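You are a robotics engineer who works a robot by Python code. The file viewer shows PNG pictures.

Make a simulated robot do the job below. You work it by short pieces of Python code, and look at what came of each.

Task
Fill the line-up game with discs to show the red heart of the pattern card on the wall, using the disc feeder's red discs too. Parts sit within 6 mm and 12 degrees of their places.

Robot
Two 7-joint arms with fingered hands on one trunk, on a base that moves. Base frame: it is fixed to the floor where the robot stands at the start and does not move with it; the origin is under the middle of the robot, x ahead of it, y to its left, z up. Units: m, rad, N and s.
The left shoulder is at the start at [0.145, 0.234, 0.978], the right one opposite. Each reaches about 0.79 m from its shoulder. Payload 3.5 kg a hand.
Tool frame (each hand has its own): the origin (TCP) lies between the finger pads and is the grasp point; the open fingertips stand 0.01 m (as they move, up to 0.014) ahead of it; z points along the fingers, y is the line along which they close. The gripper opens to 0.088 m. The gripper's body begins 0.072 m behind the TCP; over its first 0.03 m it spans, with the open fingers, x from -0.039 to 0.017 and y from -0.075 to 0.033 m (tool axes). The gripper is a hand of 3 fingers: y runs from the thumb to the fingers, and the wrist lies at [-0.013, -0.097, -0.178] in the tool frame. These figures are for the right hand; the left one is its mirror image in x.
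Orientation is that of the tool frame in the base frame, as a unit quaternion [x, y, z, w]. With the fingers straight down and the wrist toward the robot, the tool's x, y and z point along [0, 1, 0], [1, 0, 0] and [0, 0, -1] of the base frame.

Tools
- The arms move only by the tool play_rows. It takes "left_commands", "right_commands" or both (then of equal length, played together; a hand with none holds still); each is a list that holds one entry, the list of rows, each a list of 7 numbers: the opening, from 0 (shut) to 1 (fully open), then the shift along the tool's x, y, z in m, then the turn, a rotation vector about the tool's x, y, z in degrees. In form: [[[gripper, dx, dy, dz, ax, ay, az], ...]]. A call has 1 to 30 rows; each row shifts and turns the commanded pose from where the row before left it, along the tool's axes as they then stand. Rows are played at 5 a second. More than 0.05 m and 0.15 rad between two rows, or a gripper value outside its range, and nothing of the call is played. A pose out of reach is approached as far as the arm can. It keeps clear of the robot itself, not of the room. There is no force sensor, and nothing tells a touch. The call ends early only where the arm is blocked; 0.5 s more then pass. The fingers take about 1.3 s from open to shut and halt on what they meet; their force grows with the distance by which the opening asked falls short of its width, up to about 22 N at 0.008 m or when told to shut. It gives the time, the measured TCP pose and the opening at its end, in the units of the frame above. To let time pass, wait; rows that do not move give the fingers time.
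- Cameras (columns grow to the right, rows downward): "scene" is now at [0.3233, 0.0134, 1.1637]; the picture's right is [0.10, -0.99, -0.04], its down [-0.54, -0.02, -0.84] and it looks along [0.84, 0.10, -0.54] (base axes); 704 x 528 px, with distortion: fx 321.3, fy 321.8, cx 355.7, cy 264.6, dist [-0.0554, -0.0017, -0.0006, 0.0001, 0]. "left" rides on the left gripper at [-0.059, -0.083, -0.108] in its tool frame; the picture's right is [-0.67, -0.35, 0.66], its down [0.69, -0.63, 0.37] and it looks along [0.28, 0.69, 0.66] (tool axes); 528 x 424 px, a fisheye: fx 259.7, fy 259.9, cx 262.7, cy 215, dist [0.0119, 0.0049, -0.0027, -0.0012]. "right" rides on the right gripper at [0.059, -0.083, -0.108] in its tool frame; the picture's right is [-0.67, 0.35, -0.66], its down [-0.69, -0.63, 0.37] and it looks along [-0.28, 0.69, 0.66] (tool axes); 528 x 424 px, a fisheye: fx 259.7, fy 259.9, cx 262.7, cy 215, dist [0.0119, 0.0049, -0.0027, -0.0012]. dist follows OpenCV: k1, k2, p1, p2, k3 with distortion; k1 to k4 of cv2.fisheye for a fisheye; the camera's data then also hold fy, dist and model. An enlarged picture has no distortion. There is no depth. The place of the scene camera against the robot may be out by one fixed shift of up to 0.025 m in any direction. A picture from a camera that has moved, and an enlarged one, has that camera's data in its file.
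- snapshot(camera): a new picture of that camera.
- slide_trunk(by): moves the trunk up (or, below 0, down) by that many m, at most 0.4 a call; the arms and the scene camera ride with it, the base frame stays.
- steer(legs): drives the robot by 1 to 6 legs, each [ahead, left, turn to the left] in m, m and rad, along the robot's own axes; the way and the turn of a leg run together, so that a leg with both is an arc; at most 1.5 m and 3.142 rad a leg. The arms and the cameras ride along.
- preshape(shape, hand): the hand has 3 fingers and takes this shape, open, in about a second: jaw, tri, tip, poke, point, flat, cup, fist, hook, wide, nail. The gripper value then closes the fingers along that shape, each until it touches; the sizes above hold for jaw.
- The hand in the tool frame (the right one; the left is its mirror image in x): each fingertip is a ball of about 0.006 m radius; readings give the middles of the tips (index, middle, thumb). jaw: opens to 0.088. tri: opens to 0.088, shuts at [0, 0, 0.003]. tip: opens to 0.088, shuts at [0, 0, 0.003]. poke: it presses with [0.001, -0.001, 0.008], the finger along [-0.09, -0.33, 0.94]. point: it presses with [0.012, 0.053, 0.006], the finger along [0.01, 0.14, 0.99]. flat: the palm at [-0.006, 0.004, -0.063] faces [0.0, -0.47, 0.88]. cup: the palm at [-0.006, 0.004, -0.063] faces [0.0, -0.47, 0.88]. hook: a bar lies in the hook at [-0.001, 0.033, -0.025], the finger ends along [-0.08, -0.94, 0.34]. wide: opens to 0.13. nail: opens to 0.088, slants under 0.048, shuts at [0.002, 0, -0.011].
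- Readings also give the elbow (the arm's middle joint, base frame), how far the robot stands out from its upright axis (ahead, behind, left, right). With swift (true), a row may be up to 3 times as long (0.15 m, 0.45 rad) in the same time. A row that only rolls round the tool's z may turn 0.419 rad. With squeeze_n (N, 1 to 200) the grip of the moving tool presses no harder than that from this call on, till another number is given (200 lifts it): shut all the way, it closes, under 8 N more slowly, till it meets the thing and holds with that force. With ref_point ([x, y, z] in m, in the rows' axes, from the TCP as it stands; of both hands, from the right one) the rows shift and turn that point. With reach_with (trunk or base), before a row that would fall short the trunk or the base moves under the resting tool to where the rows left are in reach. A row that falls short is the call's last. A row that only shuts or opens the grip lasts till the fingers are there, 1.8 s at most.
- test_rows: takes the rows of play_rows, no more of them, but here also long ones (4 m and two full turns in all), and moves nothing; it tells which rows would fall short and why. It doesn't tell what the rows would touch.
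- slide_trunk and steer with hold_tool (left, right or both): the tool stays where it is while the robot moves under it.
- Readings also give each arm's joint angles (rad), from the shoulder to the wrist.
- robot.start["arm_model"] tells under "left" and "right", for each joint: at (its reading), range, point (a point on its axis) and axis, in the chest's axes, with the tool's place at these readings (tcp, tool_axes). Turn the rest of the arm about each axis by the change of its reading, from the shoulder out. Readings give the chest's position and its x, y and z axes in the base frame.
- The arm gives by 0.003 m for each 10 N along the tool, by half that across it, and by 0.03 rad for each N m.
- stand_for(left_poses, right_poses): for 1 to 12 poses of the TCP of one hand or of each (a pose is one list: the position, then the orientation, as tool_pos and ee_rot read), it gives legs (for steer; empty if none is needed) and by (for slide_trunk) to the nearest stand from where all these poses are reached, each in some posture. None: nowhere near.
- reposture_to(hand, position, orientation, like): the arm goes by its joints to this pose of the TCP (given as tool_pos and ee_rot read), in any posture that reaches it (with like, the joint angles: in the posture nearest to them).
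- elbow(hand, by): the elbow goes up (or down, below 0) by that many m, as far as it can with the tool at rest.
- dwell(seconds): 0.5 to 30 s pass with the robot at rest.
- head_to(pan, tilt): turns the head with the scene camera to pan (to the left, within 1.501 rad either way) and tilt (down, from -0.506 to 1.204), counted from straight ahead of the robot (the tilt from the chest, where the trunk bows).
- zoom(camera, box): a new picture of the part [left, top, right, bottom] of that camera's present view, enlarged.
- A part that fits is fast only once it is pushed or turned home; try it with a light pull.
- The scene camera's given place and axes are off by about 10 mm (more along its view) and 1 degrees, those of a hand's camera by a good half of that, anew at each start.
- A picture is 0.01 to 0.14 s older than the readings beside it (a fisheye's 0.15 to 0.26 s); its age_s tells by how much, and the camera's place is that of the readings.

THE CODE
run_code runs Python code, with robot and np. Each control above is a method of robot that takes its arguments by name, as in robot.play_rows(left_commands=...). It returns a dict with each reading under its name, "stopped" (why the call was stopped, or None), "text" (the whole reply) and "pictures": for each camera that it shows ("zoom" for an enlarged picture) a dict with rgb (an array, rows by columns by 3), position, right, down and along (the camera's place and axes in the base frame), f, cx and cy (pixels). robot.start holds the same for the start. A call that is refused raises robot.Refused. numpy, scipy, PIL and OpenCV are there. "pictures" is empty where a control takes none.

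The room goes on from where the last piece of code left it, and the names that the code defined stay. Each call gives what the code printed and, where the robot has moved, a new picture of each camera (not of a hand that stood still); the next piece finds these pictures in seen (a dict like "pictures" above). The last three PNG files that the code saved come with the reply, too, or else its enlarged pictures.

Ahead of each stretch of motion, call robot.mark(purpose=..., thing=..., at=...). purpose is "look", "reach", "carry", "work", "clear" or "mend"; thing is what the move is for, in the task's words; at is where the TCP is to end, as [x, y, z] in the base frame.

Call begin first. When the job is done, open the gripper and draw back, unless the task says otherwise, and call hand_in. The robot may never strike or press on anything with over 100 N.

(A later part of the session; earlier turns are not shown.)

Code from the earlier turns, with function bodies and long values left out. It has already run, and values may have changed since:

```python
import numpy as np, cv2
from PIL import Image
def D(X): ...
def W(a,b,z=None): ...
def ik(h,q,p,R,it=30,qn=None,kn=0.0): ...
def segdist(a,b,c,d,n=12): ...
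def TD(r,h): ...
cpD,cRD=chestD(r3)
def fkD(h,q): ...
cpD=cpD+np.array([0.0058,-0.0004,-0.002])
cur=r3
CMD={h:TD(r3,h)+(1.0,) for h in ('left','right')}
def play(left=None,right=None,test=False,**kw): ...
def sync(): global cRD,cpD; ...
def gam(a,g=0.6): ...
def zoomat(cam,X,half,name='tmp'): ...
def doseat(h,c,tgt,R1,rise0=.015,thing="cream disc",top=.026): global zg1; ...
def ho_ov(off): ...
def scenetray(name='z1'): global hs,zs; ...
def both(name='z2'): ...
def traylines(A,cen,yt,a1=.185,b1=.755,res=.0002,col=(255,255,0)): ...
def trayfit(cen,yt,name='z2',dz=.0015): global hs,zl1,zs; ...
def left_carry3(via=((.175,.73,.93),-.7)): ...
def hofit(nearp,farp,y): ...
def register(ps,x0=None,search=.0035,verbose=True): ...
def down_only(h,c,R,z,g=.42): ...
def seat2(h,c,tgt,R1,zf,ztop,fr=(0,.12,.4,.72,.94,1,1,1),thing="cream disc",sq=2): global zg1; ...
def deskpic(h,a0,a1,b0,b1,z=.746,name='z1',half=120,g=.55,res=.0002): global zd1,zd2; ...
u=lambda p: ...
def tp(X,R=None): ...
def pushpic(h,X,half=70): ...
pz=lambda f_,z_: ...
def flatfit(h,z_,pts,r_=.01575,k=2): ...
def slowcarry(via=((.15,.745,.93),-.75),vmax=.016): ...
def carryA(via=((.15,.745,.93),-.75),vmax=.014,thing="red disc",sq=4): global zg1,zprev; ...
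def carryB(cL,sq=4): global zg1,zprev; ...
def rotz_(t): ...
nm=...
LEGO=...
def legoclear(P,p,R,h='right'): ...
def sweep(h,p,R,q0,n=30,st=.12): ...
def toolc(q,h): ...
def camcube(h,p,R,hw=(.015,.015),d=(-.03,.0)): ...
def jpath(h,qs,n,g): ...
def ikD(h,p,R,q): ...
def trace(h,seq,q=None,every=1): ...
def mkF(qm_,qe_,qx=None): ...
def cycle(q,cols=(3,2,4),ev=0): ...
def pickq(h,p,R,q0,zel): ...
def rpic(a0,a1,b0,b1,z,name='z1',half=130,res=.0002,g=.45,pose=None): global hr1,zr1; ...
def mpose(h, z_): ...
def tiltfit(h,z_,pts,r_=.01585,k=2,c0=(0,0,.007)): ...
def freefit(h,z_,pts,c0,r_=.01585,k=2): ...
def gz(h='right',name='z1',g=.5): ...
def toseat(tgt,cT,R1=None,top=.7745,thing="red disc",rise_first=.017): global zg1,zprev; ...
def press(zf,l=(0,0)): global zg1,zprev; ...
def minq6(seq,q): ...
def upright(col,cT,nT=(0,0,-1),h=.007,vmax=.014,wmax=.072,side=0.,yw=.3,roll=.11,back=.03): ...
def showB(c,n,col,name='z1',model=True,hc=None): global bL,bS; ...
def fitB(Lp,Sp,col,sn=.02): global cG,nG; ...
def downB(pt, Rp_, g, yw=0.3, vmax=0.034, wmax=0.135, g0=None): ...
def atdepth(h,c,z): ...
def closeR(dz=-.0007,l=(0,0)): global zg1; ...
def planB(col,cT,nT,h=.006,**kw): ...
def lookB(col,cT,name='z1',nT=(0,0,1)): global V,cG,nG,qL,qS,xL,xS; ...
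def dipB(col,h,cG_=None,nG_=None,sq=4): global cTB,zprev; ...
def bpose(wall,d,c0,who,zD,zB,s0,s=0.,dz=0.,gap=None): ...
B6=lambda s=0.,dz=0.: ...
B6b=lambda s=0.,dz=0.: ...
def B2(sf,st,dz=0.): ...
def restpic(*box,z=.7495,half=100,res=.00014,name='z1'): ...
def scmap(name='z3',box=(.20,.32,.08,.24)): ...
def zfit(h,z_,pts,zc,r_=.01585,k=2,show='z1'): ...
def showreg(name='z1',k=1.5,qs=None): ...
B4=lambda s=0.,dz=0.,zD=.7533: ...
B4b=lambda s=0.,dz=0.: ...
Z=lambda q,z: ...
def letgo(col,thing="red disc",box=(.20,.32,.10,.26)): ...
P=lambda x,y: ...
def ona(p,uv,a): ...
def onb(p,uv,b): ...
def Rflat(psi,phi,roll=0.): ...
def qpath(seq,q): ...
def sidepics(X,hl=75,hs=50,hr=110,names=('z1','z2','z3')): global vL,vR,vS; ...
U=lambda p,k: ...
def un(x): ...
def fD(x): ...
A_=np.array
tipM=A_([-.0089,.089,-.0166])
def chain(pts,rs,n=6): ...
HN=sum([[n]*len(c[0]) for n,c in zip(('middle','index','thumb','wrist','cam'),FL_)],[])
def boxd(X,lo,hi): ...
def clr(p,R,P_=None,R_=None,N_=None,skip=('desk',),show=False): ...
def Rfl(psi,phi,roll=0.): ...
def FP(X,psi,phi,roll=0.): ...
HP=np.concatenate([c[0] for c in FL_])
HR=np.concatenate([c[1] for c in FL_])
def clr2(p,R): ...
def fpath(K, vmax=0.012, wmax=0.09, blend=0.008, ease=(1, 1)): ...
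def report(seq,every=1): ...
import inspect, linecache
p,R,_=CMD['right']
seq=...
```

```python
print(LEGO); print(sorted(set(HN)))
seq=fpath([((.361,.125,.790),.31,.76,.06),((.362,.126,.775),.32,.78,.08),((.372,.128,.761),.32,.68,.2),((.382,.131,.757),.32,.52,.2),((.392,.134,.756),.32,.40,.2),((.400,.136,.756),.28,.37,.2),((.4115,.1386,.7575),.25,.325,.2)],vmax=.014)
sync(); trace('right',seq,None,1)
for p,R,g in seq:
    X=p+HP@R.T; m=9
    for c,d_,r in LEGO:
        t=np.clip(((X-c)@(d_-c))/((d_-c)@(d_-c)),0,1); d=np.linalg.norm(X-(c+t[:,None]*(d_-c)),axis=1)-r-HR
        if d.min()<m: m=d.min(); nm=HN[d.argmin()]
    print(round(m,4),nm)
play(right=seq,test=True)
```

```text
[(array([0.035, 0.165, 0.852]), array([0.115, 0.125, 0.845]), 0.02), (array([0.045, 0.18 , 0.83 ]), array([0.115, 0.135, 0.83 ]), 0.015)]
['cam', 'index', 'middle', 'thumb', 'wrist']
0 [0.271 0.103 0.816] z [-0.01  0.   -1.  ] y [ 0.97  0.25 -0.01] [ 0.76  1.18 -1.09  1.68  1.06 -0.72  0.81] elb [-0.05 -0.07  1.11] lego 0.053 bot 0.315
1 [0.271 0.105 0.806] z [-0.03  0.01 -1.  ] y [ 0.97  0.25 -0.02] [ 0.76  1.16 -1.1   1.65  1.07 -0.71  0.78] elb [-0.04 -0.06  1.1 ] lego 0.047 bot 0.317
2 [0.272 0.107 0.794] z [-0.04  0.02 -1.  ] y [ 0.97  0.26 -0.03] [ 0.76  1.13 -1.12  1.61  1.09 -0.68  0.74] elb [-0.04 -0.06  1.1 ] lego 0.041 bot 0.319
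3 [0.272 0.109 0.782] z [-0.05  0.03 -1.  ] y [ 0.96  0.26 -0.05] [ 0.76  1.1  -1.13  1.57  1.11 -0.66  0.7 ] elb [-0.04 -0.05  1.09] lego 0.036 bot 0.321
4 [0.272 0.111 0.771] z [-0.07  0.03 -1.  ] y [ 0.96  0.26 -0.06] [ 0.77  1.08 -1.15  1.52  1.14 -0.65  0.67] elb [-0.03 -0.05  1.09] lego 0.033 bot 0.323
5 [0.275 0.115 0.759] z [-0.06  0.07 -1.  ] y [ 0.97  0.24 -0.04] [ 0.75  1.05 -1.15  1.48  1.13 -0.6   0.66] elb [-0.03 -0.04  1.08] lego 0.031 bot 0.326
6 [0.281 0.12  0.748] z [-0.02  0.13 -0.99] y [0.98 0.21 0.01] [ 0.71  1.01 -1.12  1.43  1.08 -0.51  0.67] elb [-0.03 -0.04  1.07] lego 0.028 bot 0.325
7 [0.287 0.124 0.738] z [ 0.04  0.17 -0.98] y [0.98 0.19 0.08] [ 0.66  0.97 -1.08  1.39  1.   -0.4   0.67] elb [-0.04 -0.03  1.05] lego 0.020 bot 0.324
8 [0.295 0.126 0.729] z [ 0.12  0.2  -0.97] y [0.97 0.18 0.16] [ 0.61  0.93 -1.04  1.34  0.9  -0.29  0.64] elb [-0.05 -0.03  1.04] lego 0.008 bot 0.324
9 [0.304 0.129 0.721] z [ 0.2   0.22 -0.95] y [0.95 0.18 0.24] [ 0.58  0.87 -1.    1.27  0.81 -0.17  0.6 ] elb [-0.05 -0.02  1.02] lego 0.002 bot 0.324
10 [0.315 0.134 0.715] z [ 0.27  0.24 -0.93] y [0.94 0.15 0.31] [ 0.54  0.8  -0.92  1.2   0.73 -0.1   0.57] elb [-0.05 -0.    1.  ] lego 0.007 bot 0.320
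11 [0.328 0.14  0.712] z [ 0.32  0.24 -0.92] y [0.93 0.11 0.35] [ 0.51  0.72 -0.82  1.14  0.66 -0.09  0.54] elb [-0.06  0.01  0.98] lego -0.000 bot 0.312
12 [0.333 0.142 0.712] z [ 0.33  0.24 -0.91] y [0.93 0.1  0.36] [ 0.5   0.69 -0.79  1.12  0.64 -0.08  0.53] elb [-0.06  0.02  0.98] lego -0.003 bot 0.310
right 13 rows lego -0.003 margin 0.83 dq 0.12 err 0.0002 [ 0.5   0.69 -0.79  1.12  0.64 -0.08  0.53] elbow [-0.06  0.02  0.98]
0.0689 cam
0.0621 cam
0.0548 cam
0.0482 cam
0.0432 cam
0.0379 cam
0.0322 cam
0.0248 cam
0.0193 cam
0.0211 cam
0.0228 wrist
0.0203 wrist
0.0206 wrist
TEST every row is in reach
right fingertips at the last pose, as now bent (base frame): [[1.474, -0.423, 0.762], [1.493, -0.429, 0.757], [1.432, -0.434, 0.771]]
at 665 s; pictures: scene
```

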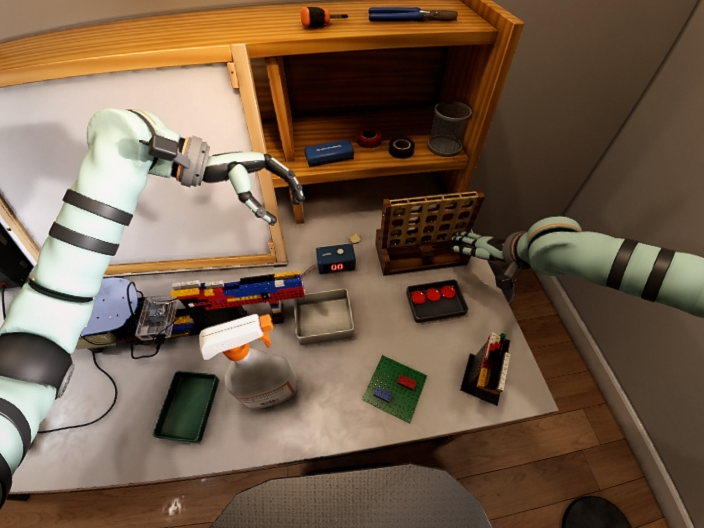

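```python
def caps(h,q,p,R):
    P=fkD(h,q)[2]; c_=[(P[1],P[3]),(P[3],P[5]),(P[5],P[6]),(P[6],p+R@np.array([-.01,-.03,-.08]))]
    return [round(min(segdist(a,b,c,d) for c,d,r2 in LEGO),3) for a,b in c_],np.round(P[3],3),np.round(P[5],3)
q=np.array(cur['right_joint angles']); print(q, cur['right_elbow'] if 'right_elbow' in cur else [k for k in cur])
for p,R,g in seq:
    q,e=ik('right',q,cRD.T@(p-cpD),cRD.T@R); print(caps('right',q,p,R))
z_=zoomat('scene',W(.08,.15,.83),60); Image.fromarray(cv2.resize(gam(z_['rgb'],.6),None,fx=1.5,fy=1.5)).save('z1.png')
z_=zoomat('scene',W(.12,.04,.98),130); Image.fromarray(cv2.resize(gam(z_['rgb'],.8),None,fx=1.5,fy=1.5)).save('z2.png')
```

```text
[ 0.766  1.185 -1.087  1.682  1.063 -0.724  0.798] [1.2377, -0.8656, 1.117]
([np.float64(0.345), np.float64(0.175), np.float64(0.154), np.float64(0.145)], array([-0.045, -0.065,  1.11 ]), array([0.183, 0.066, 0.995]))
([np.float64(0.34), np.float64(0.168), np.float64(0.148), np.float64(0.142)], array([-0.042, -0.062,  1.105]), array([0.185, 0.067, 0.986]))
([np.float64(0.334), np.float64(0.16), np.float64(0.143), np.float64(0.138)], array([-0.039, -0.058,  1.099]), array([0.189, 0.067, 0.975]))
([np.float64(0.327), np.float64(0.153), np.float64(0.138), np.float64(0.135)], array([-0.035, -0.053,  1.093]), array([0.192, 0.067, 0.964]))
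([np.float64(0.321), np.float64(0.147), np.float64(0.134), np.float64(0.133)], array([-0.031, -0.048,  1.088]), array([0.195, 0.067, 0.953]))
([np.float64(0.312), np.float64(0.138), np.float64(0.129), np.float64(0.13)], array([-0.031, -0.044,  1.078]), array([0.196, 0.066, 0.94 ]))
([np.float64(0.302), np.float64(0.125), np.float64(0.121), np.float64(0.124)], array([-0.034, -0.039,  1.065]), array([0.192, 0.065, 0.922]))
([np.float64(0.29), np.float64(0.112), np.float64(0.111), np.float64(0.118)], array([-0.04 , -0.033,  1.051]), array([0.187, 0.063, 0.904]))
([np.float64(0.277), np.float64(0.101), np.float64(0.101), np.float64(0.115)], array([-0.047, -0.027,  1.035]), array([0.182, 0.061, 0.884]))
([np.float64(0.262), np.float64(0.091), np.float64(0.094), np.float64(0.116)], array([-0.05 , -0.017,  1.02 ]), array([0.179, 0.06 , 0.865]))
([np.float64(0.242), np.float64(0.081), np.float64(0.088), np.float64(0.12)], array([-0.054, -0.003,  1.002]), array([0.18 , 0.065, 0.849]))
([np.float64(0.22), np.float64(0.07), np.float64(0.086), np.float64(0.125)], array([-0.056,  0.015,  0.985]), array([0.184, 0.074, 0.839]))
([np.float64(0.214), np.float64(0.067), np.float64(0.086), np.float64(0.127)], array([-0.055,  0.02 ,  0.981]), array([0.187, 0.077, 0.836]))
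at 665 s; pictures: z1.png, z2.png
```

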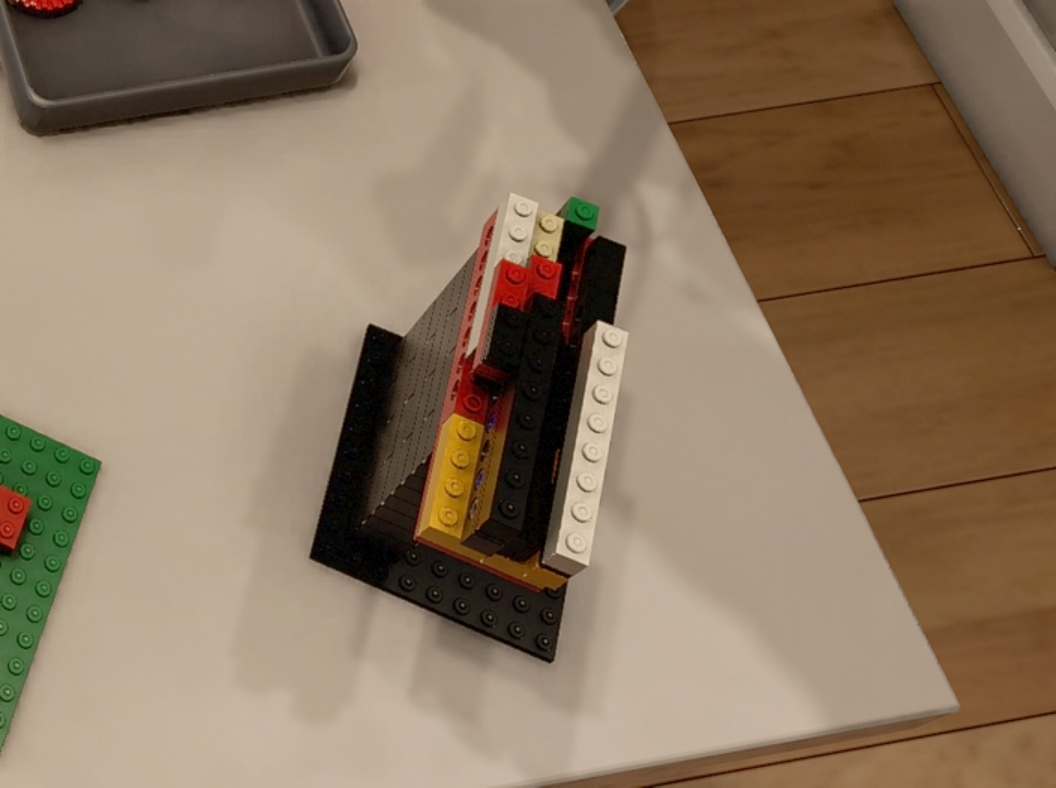

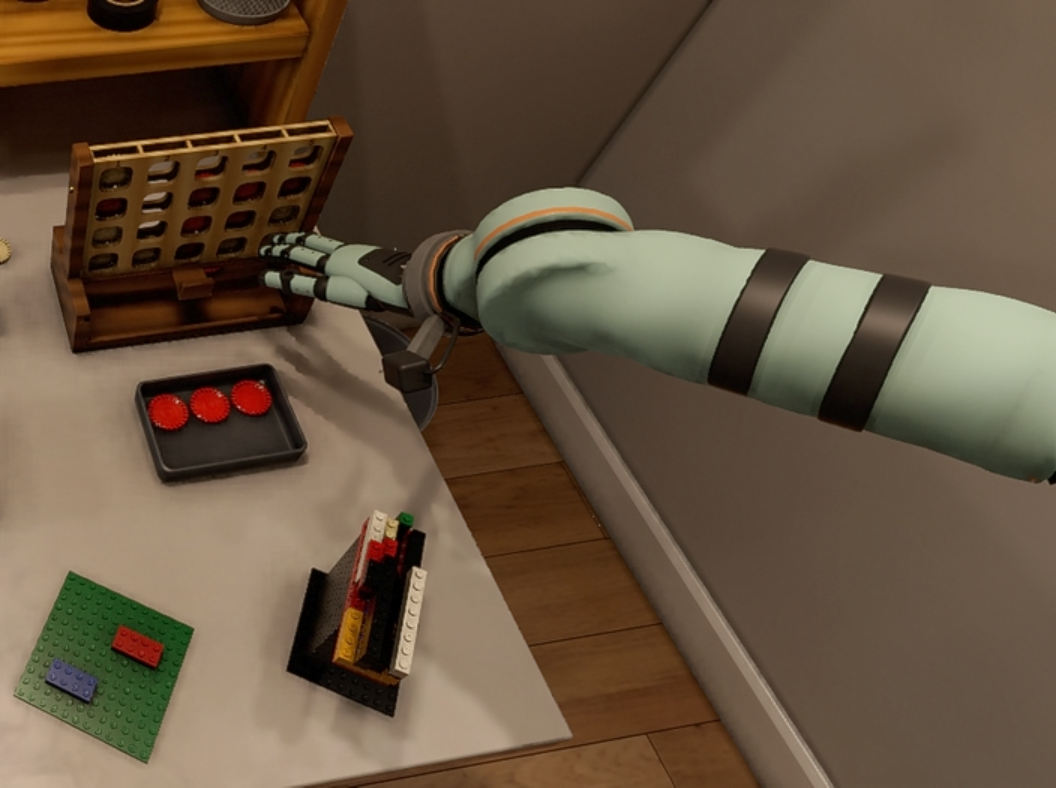

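```python
robot.mark(purpose='mend',thing='red disc in the catch tray of the line-up game',at=[float(v) for v in W(*FP((.4115,.1386,.7565),.25,.325,.2)[0])])
seq=fpath([((.361,.125,.790),.31,.76,.06),((.362,.126,.775),.32,.78,.08),((.372,.128,.761),.32,.68,.2),((.382,.131,.757),.32,.52,.2)],vmax=.014)
o=play(right=seq); print(o['text'])
print('elbow',np.round(D(np.array(cur['right_elbow'])),3))
p,R=TD(cur,'right'); print('tip',np.round(p+R@tipM,4)); print(caps('right',np.array(cur['right_joint angles']),p,R))
sidepics((.39,.135,.755))
```

```text
right t=667.6 [0.2953 0.1257 0.7259] err [-1.  -0.9 -0.7] open 0.0807 tips [0.01, 0.0809, -0.0214] [0.034, 0.048, -0.04] q [ 0.61  0.91 -1.04  1.31  0.9  -0.26  0.61]
clock: 667.6
left_tool_pos: [1.1987, -0.2444, 1.0455]
left_ee_rot: [0.686, 0.592, -0.322, 0.274]
left_opening: 0.0396
left_shape: jaw
left_fingertips: [[-0.0046, 0.0271, 0.0041], [0.0103, 0.0269, 0.0041], [-0.0002, -0.0263, 0.0034]]
left_joint angles: [0.878, 0.513, -0.298, 1.48, 2.082, -1.672, 0.756]
left_elbow: [0.8608, -0.1198, 1.0388]
right_tool_pos: [1.4069, -0.507, 0.7259]
right_ee_rot: [0.358, 0.926, 0.112, -0.047]
right_opening: 0.0807
right_shape: flat
right_fingertips: [[0.01, 0.0809, -0.0214], [-0.0089, 0.089, -0.0166], [0.034, 0.048, -0.04]]
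right_joint angles: [0.613, 0.913, -1.037, 1.306, 0.895, -0.26, 0.609]
right_elbow: [1.2157, -0.8272, 1.0354]
right joints allow a turn about the tool's z of: [2.618, 0.0]
trunk travel left (down, up): [-0.275, 0.18]
robot x, y, heading: [0.8092, -0.557, 0.574]
stands out: [0.629, 0.256, 0.414, 0.515]
chest position: [0.8079, -0.5622, 1.2003]
chest axes: [[0.8359, 0.5416, -0.0891], [-0.5437, 0.8393, 0.0006], [0.0751, 0.048, 0.996]]
head pan, tilt: [-0.098, 0.852]
elbow [-0.047 -0.021  1.035]
tip [0.3811 0.1304 0.756 ]
([np.float64(0.273), np.float64(0.1), np.float64(0.101), np.float64(0.119)], array([-0.045, -0.024,  1.033]), array([0.184, 0.059, 0.88 ]))
at 668 s; pictures: scene, right, z1.png, z2.png, z3.png
```

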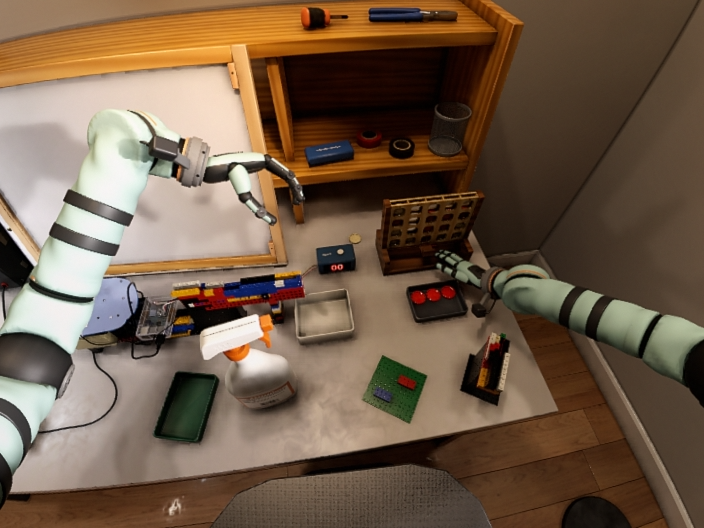

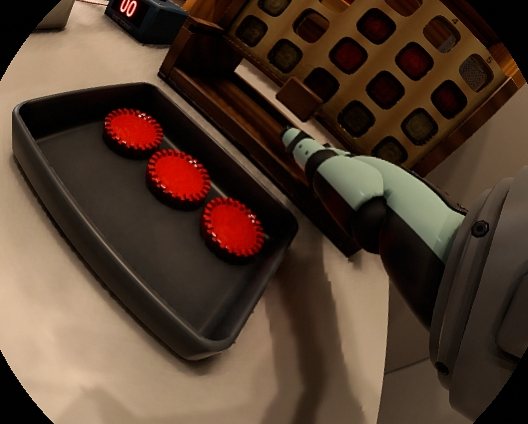

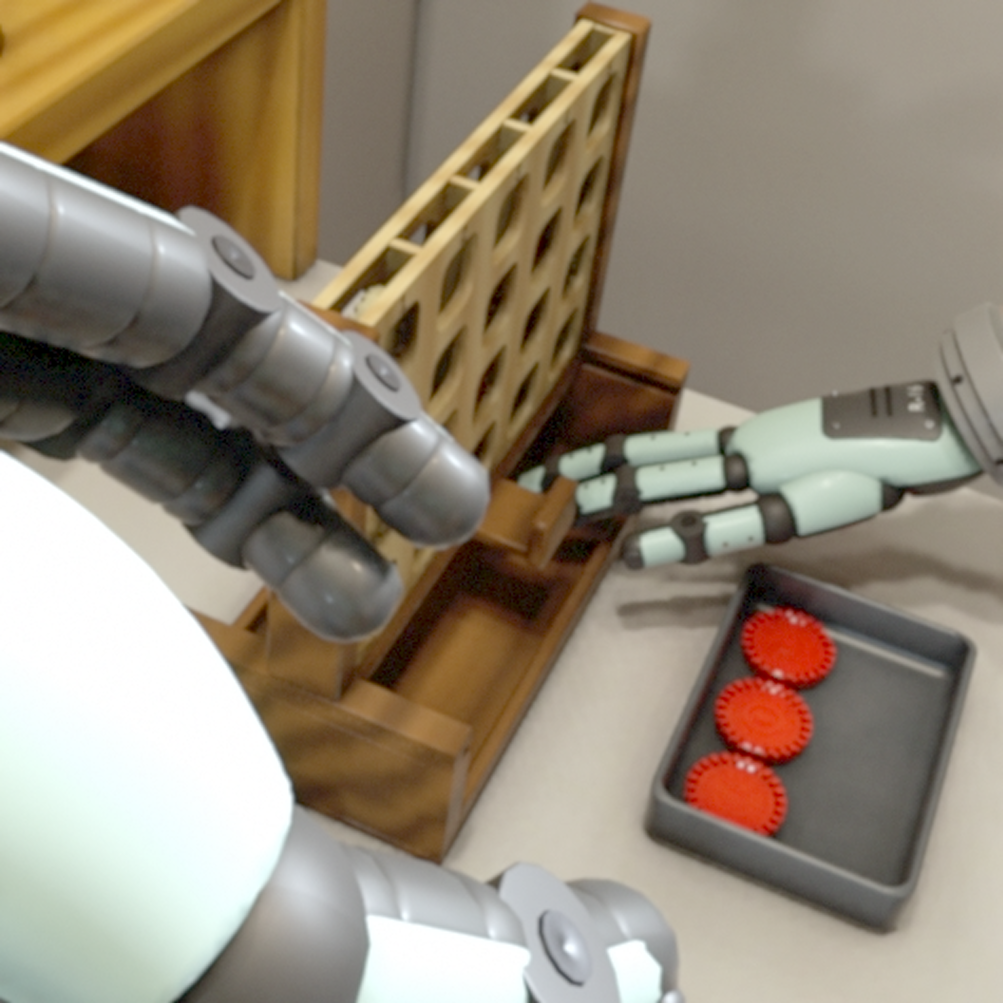

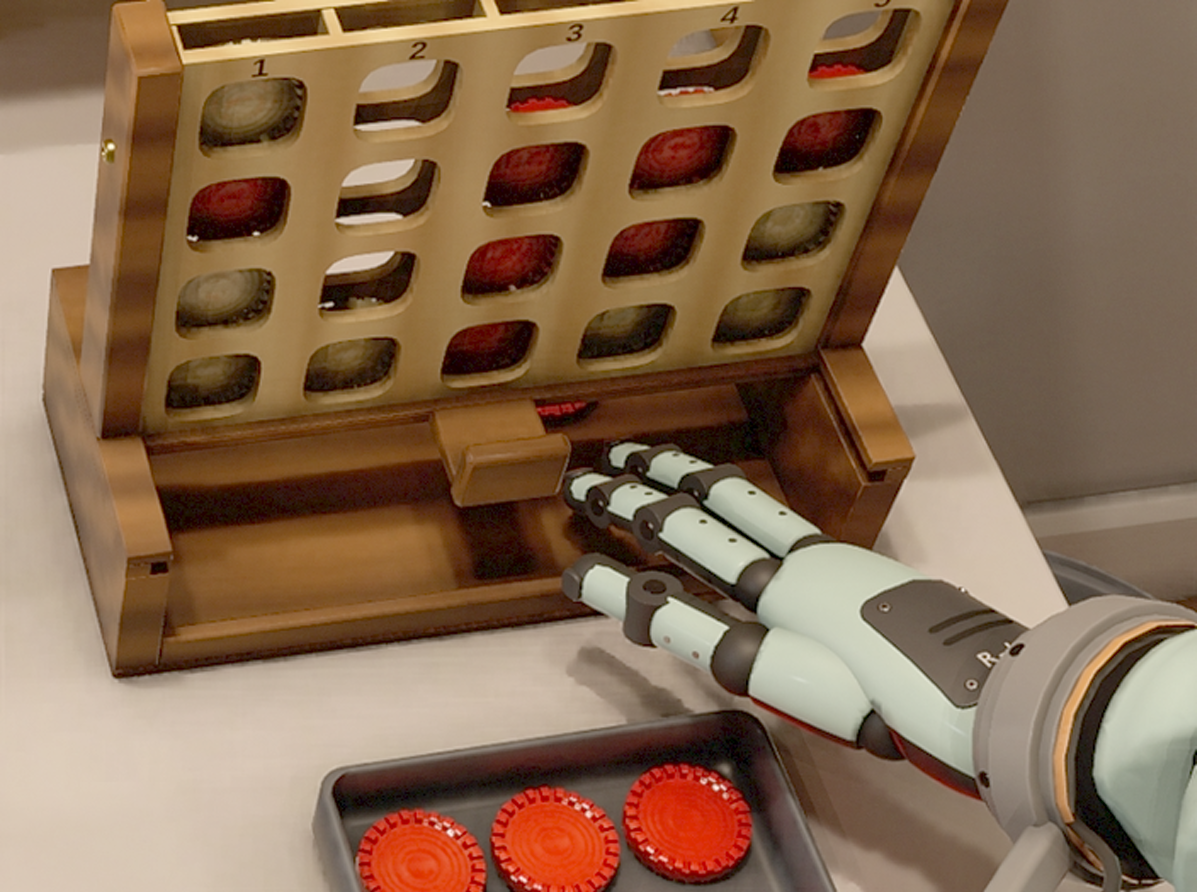

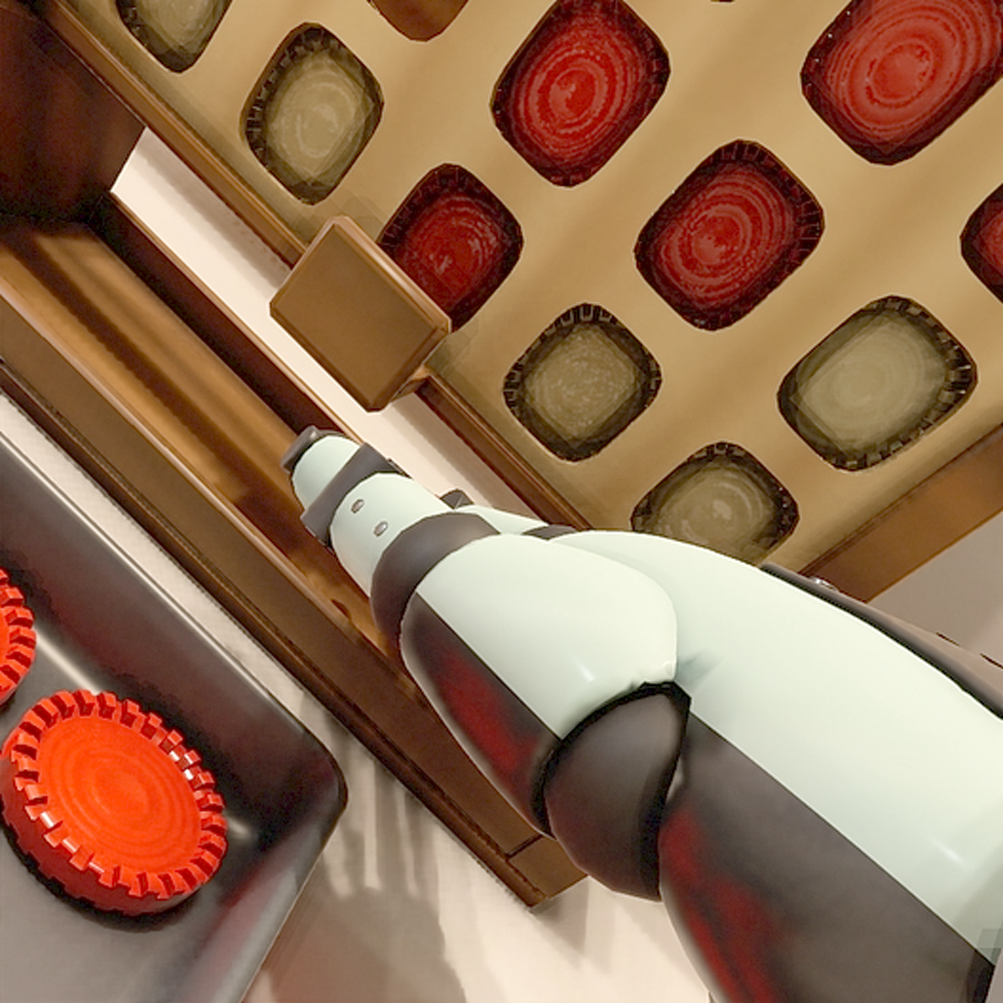

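```python
seq=fpath([((.392,.134,.757),.32,.41,.2),((.400,.136,.757),.28,.37,.2),((.406,.1375,.7575),.25,.34,.2),((.4115,.1386,.7575),.25,.325,.2)],vmax=.008,wmax=.06)
report(seq)
print('drag')
for a,b,z in ((.4115,.1386,.7535),(.406,.137,.7522),(.400,.135,.752),(.392,.132,.752),(.384,.129,.752),(.376,.126,.752),(.368,.123,.752),(.360,.120,.752)):
    best=sorted([(clr2(*FP((a,b,z),ps,ph,ro)[:2]),ps,ph,ro) for ps in (.18,.25,.32) for ph in np.arange(.3,.95,.0125) for ro in (.1,.2)],reverse=True)[0]
    print((a,b,z),np.round(best,3).tolist(),end=''); clr(*FP((a,b,z),*best[1:])[:2],show=True)
```

```text
0 [0.3837 0.1315 0.757 ]    slider 11.8(middle), lip 12.2(index), tab 13.6(index), stem 13.6(index), desk 18.3(middle)
1 [0.3887 0.133  0.757 ]    slider 10.1(middle), tab 12.7(thumb), stem 13.1(index), lip 13.1(index), btray 15.8(thumb)
2 [0.3949 0.1347 0.757 ]    slider 8.2(middle), tab 9.0(thumb), stem 9.8(thumb), btray 12.4(thumb), lip 13.1(thumb)
3 [0.4022 0.1365 0.7572]    slider 6.0(middle), tab 6.3(thumb), stem 6.6(thumb), btray 9.0(thumb), lip 11.3(thumb)
4 [0.409  0.1381 0.7575]    slider 4.0(middle), tab 4.9(thumb), stem 5.2(thumb), btray 5.8(thumb), lip 10.5(thumb)
5 [0.4115 0.1386 0.7575]    slider 3.6(middle), tab 4.5(thumb), stem 4.8(thumb), btray 5.0(thumb), lip 10.1(thumb)
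right 6 rows lego -0.003 margin 1.08 dq 0.09 err 0.0002 [ 0.5   0.69 -0.79  1.11  0.66 -0.08  0.51] elbow [-0.05  0.02  0.98]
drag
(0.4115, 0.1386, 0.7535) [0.006, 0.25, 0.363, 0.2]    btray 5.5(thumb), tab 6.1(thumb), slider 6.3(middle), stem 6.5(thumb), lip 8.1(thumb)
(0.406, 0.137, 0.7522) [0.008, 0.25, 0.388, 0.2]    btray 6.9(thumb), lip 7.8(thumb), tab 8.0(thumb), slider 8.0(middle), stem 8.3(thumb)
(0.4, 0.135, 0.752) [0.01, 0.32, 0.413, 0.2]    lip 8.3(thumb), btray 9.0(thumb), slider 9.8(middle), tab 10.1(thumb), stem 10.5(thumb)
(0.392, 0.132, 0.752) [0.012, 0.32, 0.463, 0.2]    lip 10.6(index), slider 12.3(middle), tab 12.4(thumb), btray 12.7(thumb), desk 12.9(middle)
(0.384, 0.129, 0.752) [0.013, 0.32, 0.613, 0.2]    lip 10.9(index), slider 13.3(middle), tab 13.3(thumb), stem 14.2(thumb), desk 14.3(middle)
(0.376, 0.126, 0.752) [0.013, 0.32, 0.863, 0.2]    lip 10.5(index), tab 12.8(thumb), slider 13.2(middle), stem 13.8(thumb), desk 16.1(middle)
(0.368, 0.123, 0.752) [0.009, 0.18, 0.938, 0.2]    lip 7.2(index), tab 13.1(thumb), stem 14.1(thumb), desk 16.5(middle), slider 18.5(middle)
(0.36, 0.12, 0.752) [0.003, 0.18, 0.938, 0.2]    lip 1.5(index), desk 16.5(middle), tab 19.8(index), stem 20.2(index), slider 25.3(middle)
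at 668 s; pictures: none, as the robot has not moved
```

```python
seq=fpath([((.392,.134,.757),.32,.42,.2),((.400,.136,.757),.28,.38,.2),((.406,.1375,.7575),.25,.35,.2),((.4115,.1386,.7575),.25,.335,.2)],vmax=.008,wmax=.06)
o=play(right=seq)
def tipnow():
    p,R=TD(cur,'right'); t=np.array(cur['right_fingertips']); print('tips',np.round(p+t@R.T,4).tolist(),'defl',np.round((t[1]-tipM)*1e3,1),np.round((t[0]-A_([.01,.0809,-.0214]))*1e3,1),np.round((t[2]-A_([.034,.048,-.04]))*1e3,1)); clr(p,R,show=True)
tipnow(); print('elbow',np.round(D(np.array(cur['right_elbow'])),3))
sidepics((.39,.135,.755))
```

```text
right t=669.3 [0.3318 0.141  0.7108] err [-0.8 -0.9 -1.6] open 0.0807 tips [0.01, 0.0809, -0.0214] [0.034, 0.048, -0.04] q [ 0.52  0.7  -0.82  1.1   0.69 -0.08  0.5 ]
tips [[0.3983, 0.1543, 0.7608], [0.4108, 0.1381, 0.7558], [0.3573, 0.1695, 0.7707]] defl [0. 0. 0.] [0. 0. 0.] [0. 0. 0.]
    btray 4.7(thumb), slider 5.0(middle), tab 5.7(thumb), stem 6.1(thumb), lip 9.0(thumb)
elbow [-0.056  0.021  0.99 ]
at 671 s; pictures: scene, right, z1.png, z2.png, z3.png
```

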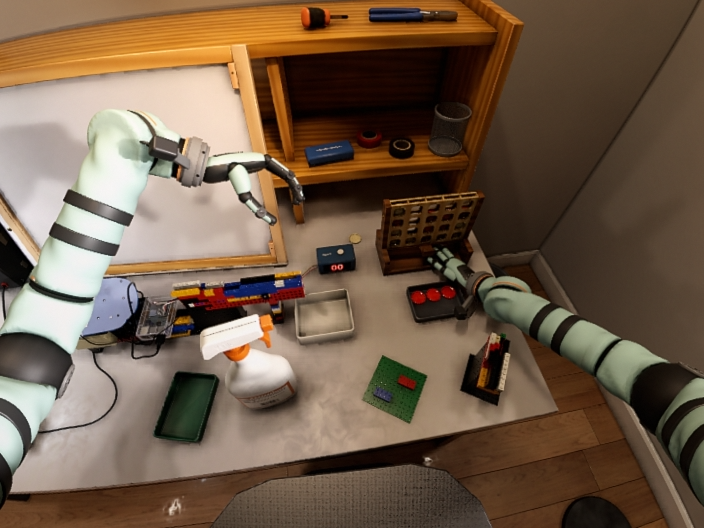

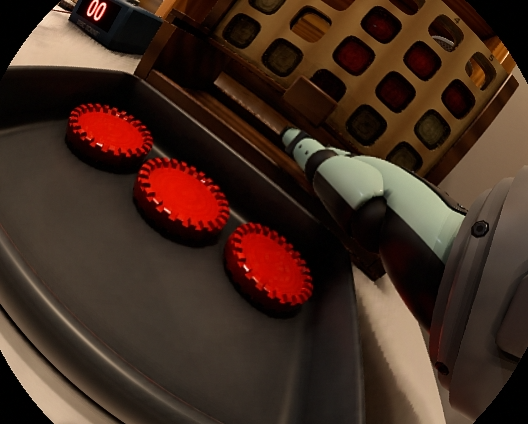

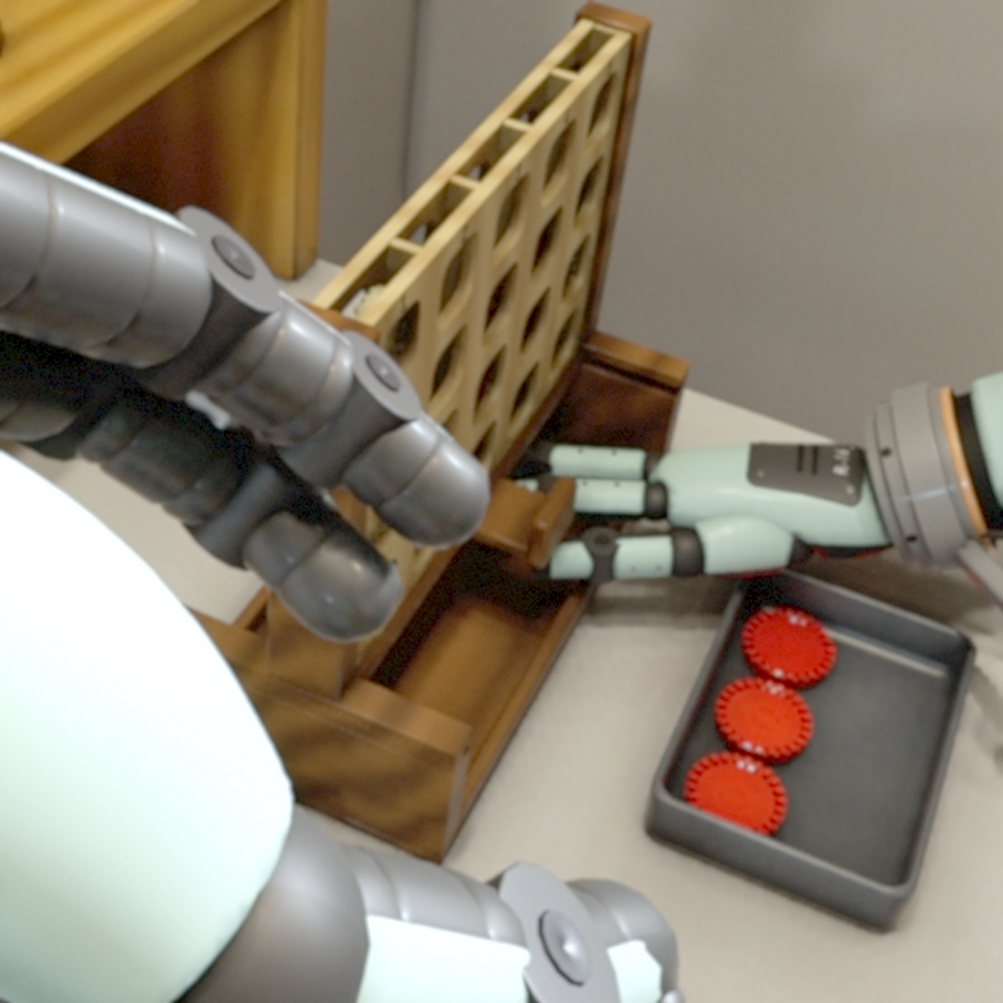

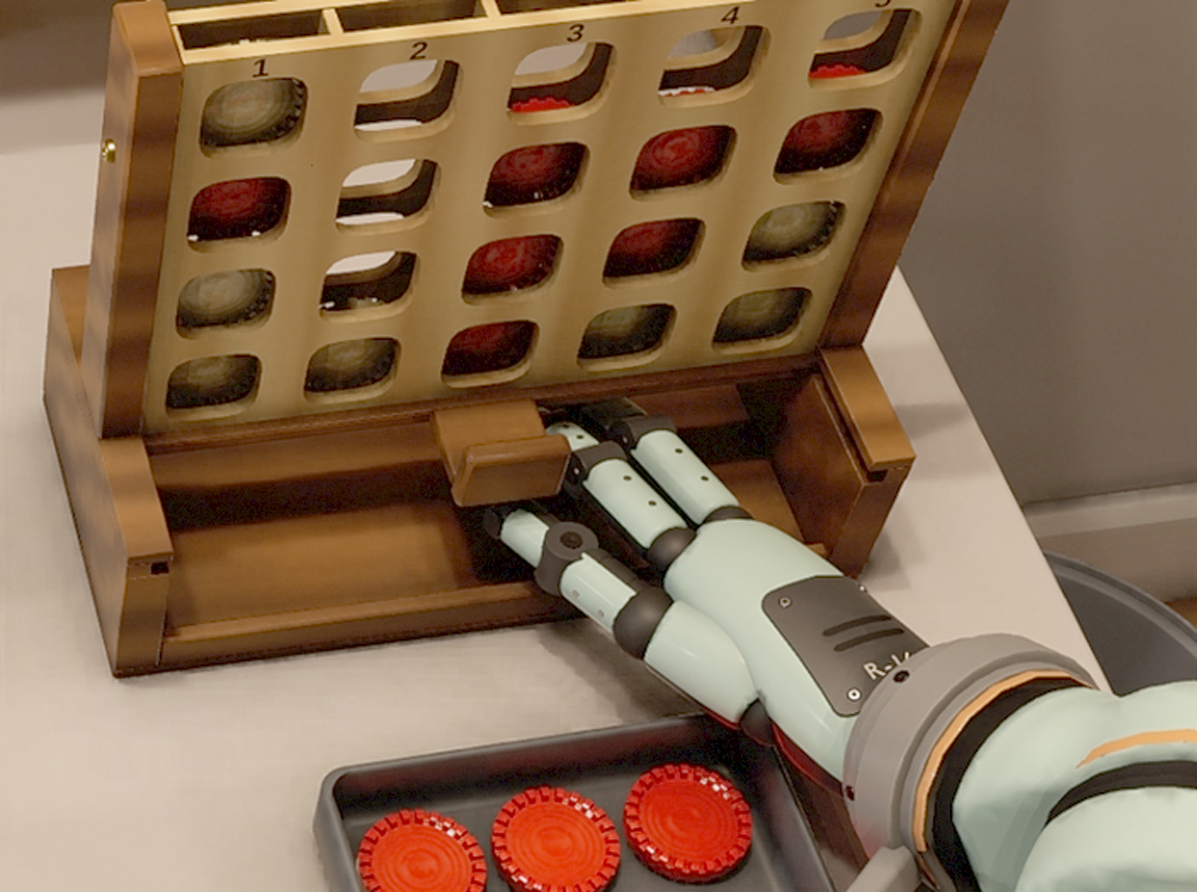

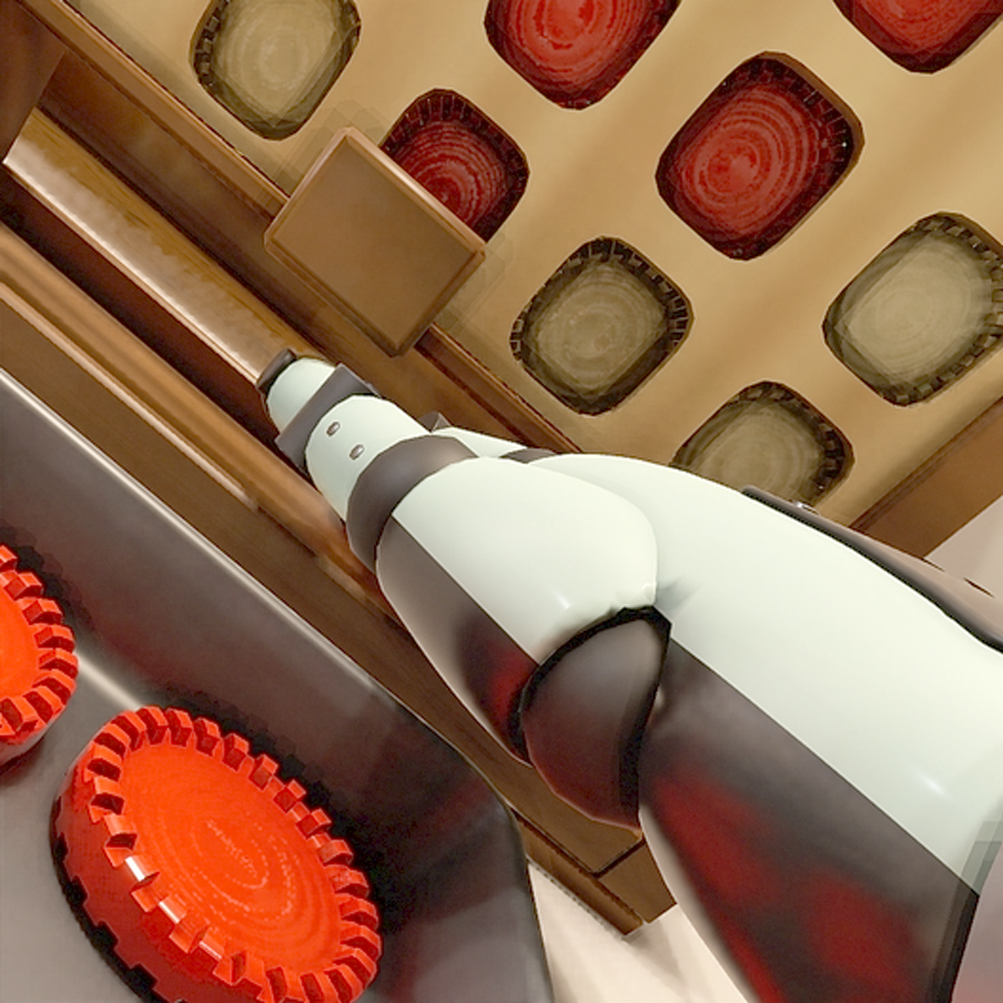

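```python
seq=fpath([((.4120,.1388,.7545),.25,.36,.2)],vmax=.002,wmax=.02)
print(len(seq)); o=play(right=seq); tipnow()
```

```text
4
right t=674.7 [0.3323 0.1412 0.7109] err [ 0.3 -0.6 -0.4] open 0.0807 tips [0.01, 0.0809, -0.0214] [0.034, 0.048, -0.04] q [ 0.54  0.7  -0.84  1.1   0.71 -0.1   0.52]
tips [[0.3999, 0.1547, 0.7594], [0.4134, 0.1385, 0.7544], [0.3592, 0.17, 0.7702]] defl [-0.1  1.1  0.1] [0. 0. 0.] [0. 0. 0.]
    tab 5.4(thumb), slider 5.6(middle), stem 5.8(thumb), btray 5.9(thumb), lip 8.7(thumb)
at 675 s; pictures: scene
```

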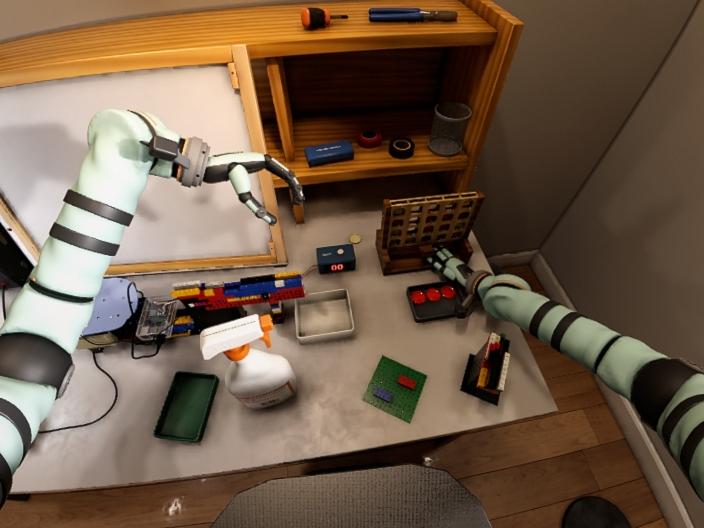

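```python
seq=fpath([((.4120,.1388,.7522),.25,.375,.2)],vmax=.002,wmax=.02,ease=(1,0))
o=play(right=seq); tipnow()
seq=fpath([((.406,.137,.7518),.25,.39,.2),((.400,.135,.7518),.28,.415,.2),((.392,.132,.7518),.30,.465,.2)],vmax=.004,wmax=.03)
print(len(seq)); o=play(right=seq); tipnow()
sidepics((.39,.135,.755))
```

```text
right t=678.2 [0.3313 0.1406 0.7103] err [-0.1 -1.1  0.2] open 0.0807 tips [0.01, 0.0809, -0.0214] [0.034, 0.048, -0.04] q [ 0.54  0.71 -0.84  1.1   0.71 -0.12  0.52]
tips [[0.3995, 0.1547, 0.7578], [0.4122, 0.1386, 0.7526], [0.3589, 0.1699, 0.769]] defl [0.1 0.4 0. ] [0. 0. 0.] [0. 0. 0.]
    btray 5.8(thumb), tab 6.4(thumb), slider 6.5(middle), stem 6.8(thumb), lip 7.6(thumb)
7
right t=679.9 [0.3076 0.1288 0.7169] err [-0.4 -1.1  0. ] open 0.0807 tips [0.01, 0.0809, -0.0214] [0.034, 0.048, -0.04] q [ 0.57  0.84 -0.97  1.23  0.83 -0.19  0.57]
tips [[0.379, 0.1468, 0.7579], [0.3919, 0.1311, 0.752], [0.3389, 0.1606, 0.7723]] defl [0.1 0.4 0. ] [0. 0. 0.] [0. 0. 0.]
    lip 10.4(index), tab 12.4(thumb), slider 12.6(middle), btray 12.7(thumb), desk 12.8(middle)
at 681 s; pictures: scene, right, z1.png, z2.png, z3.png
```

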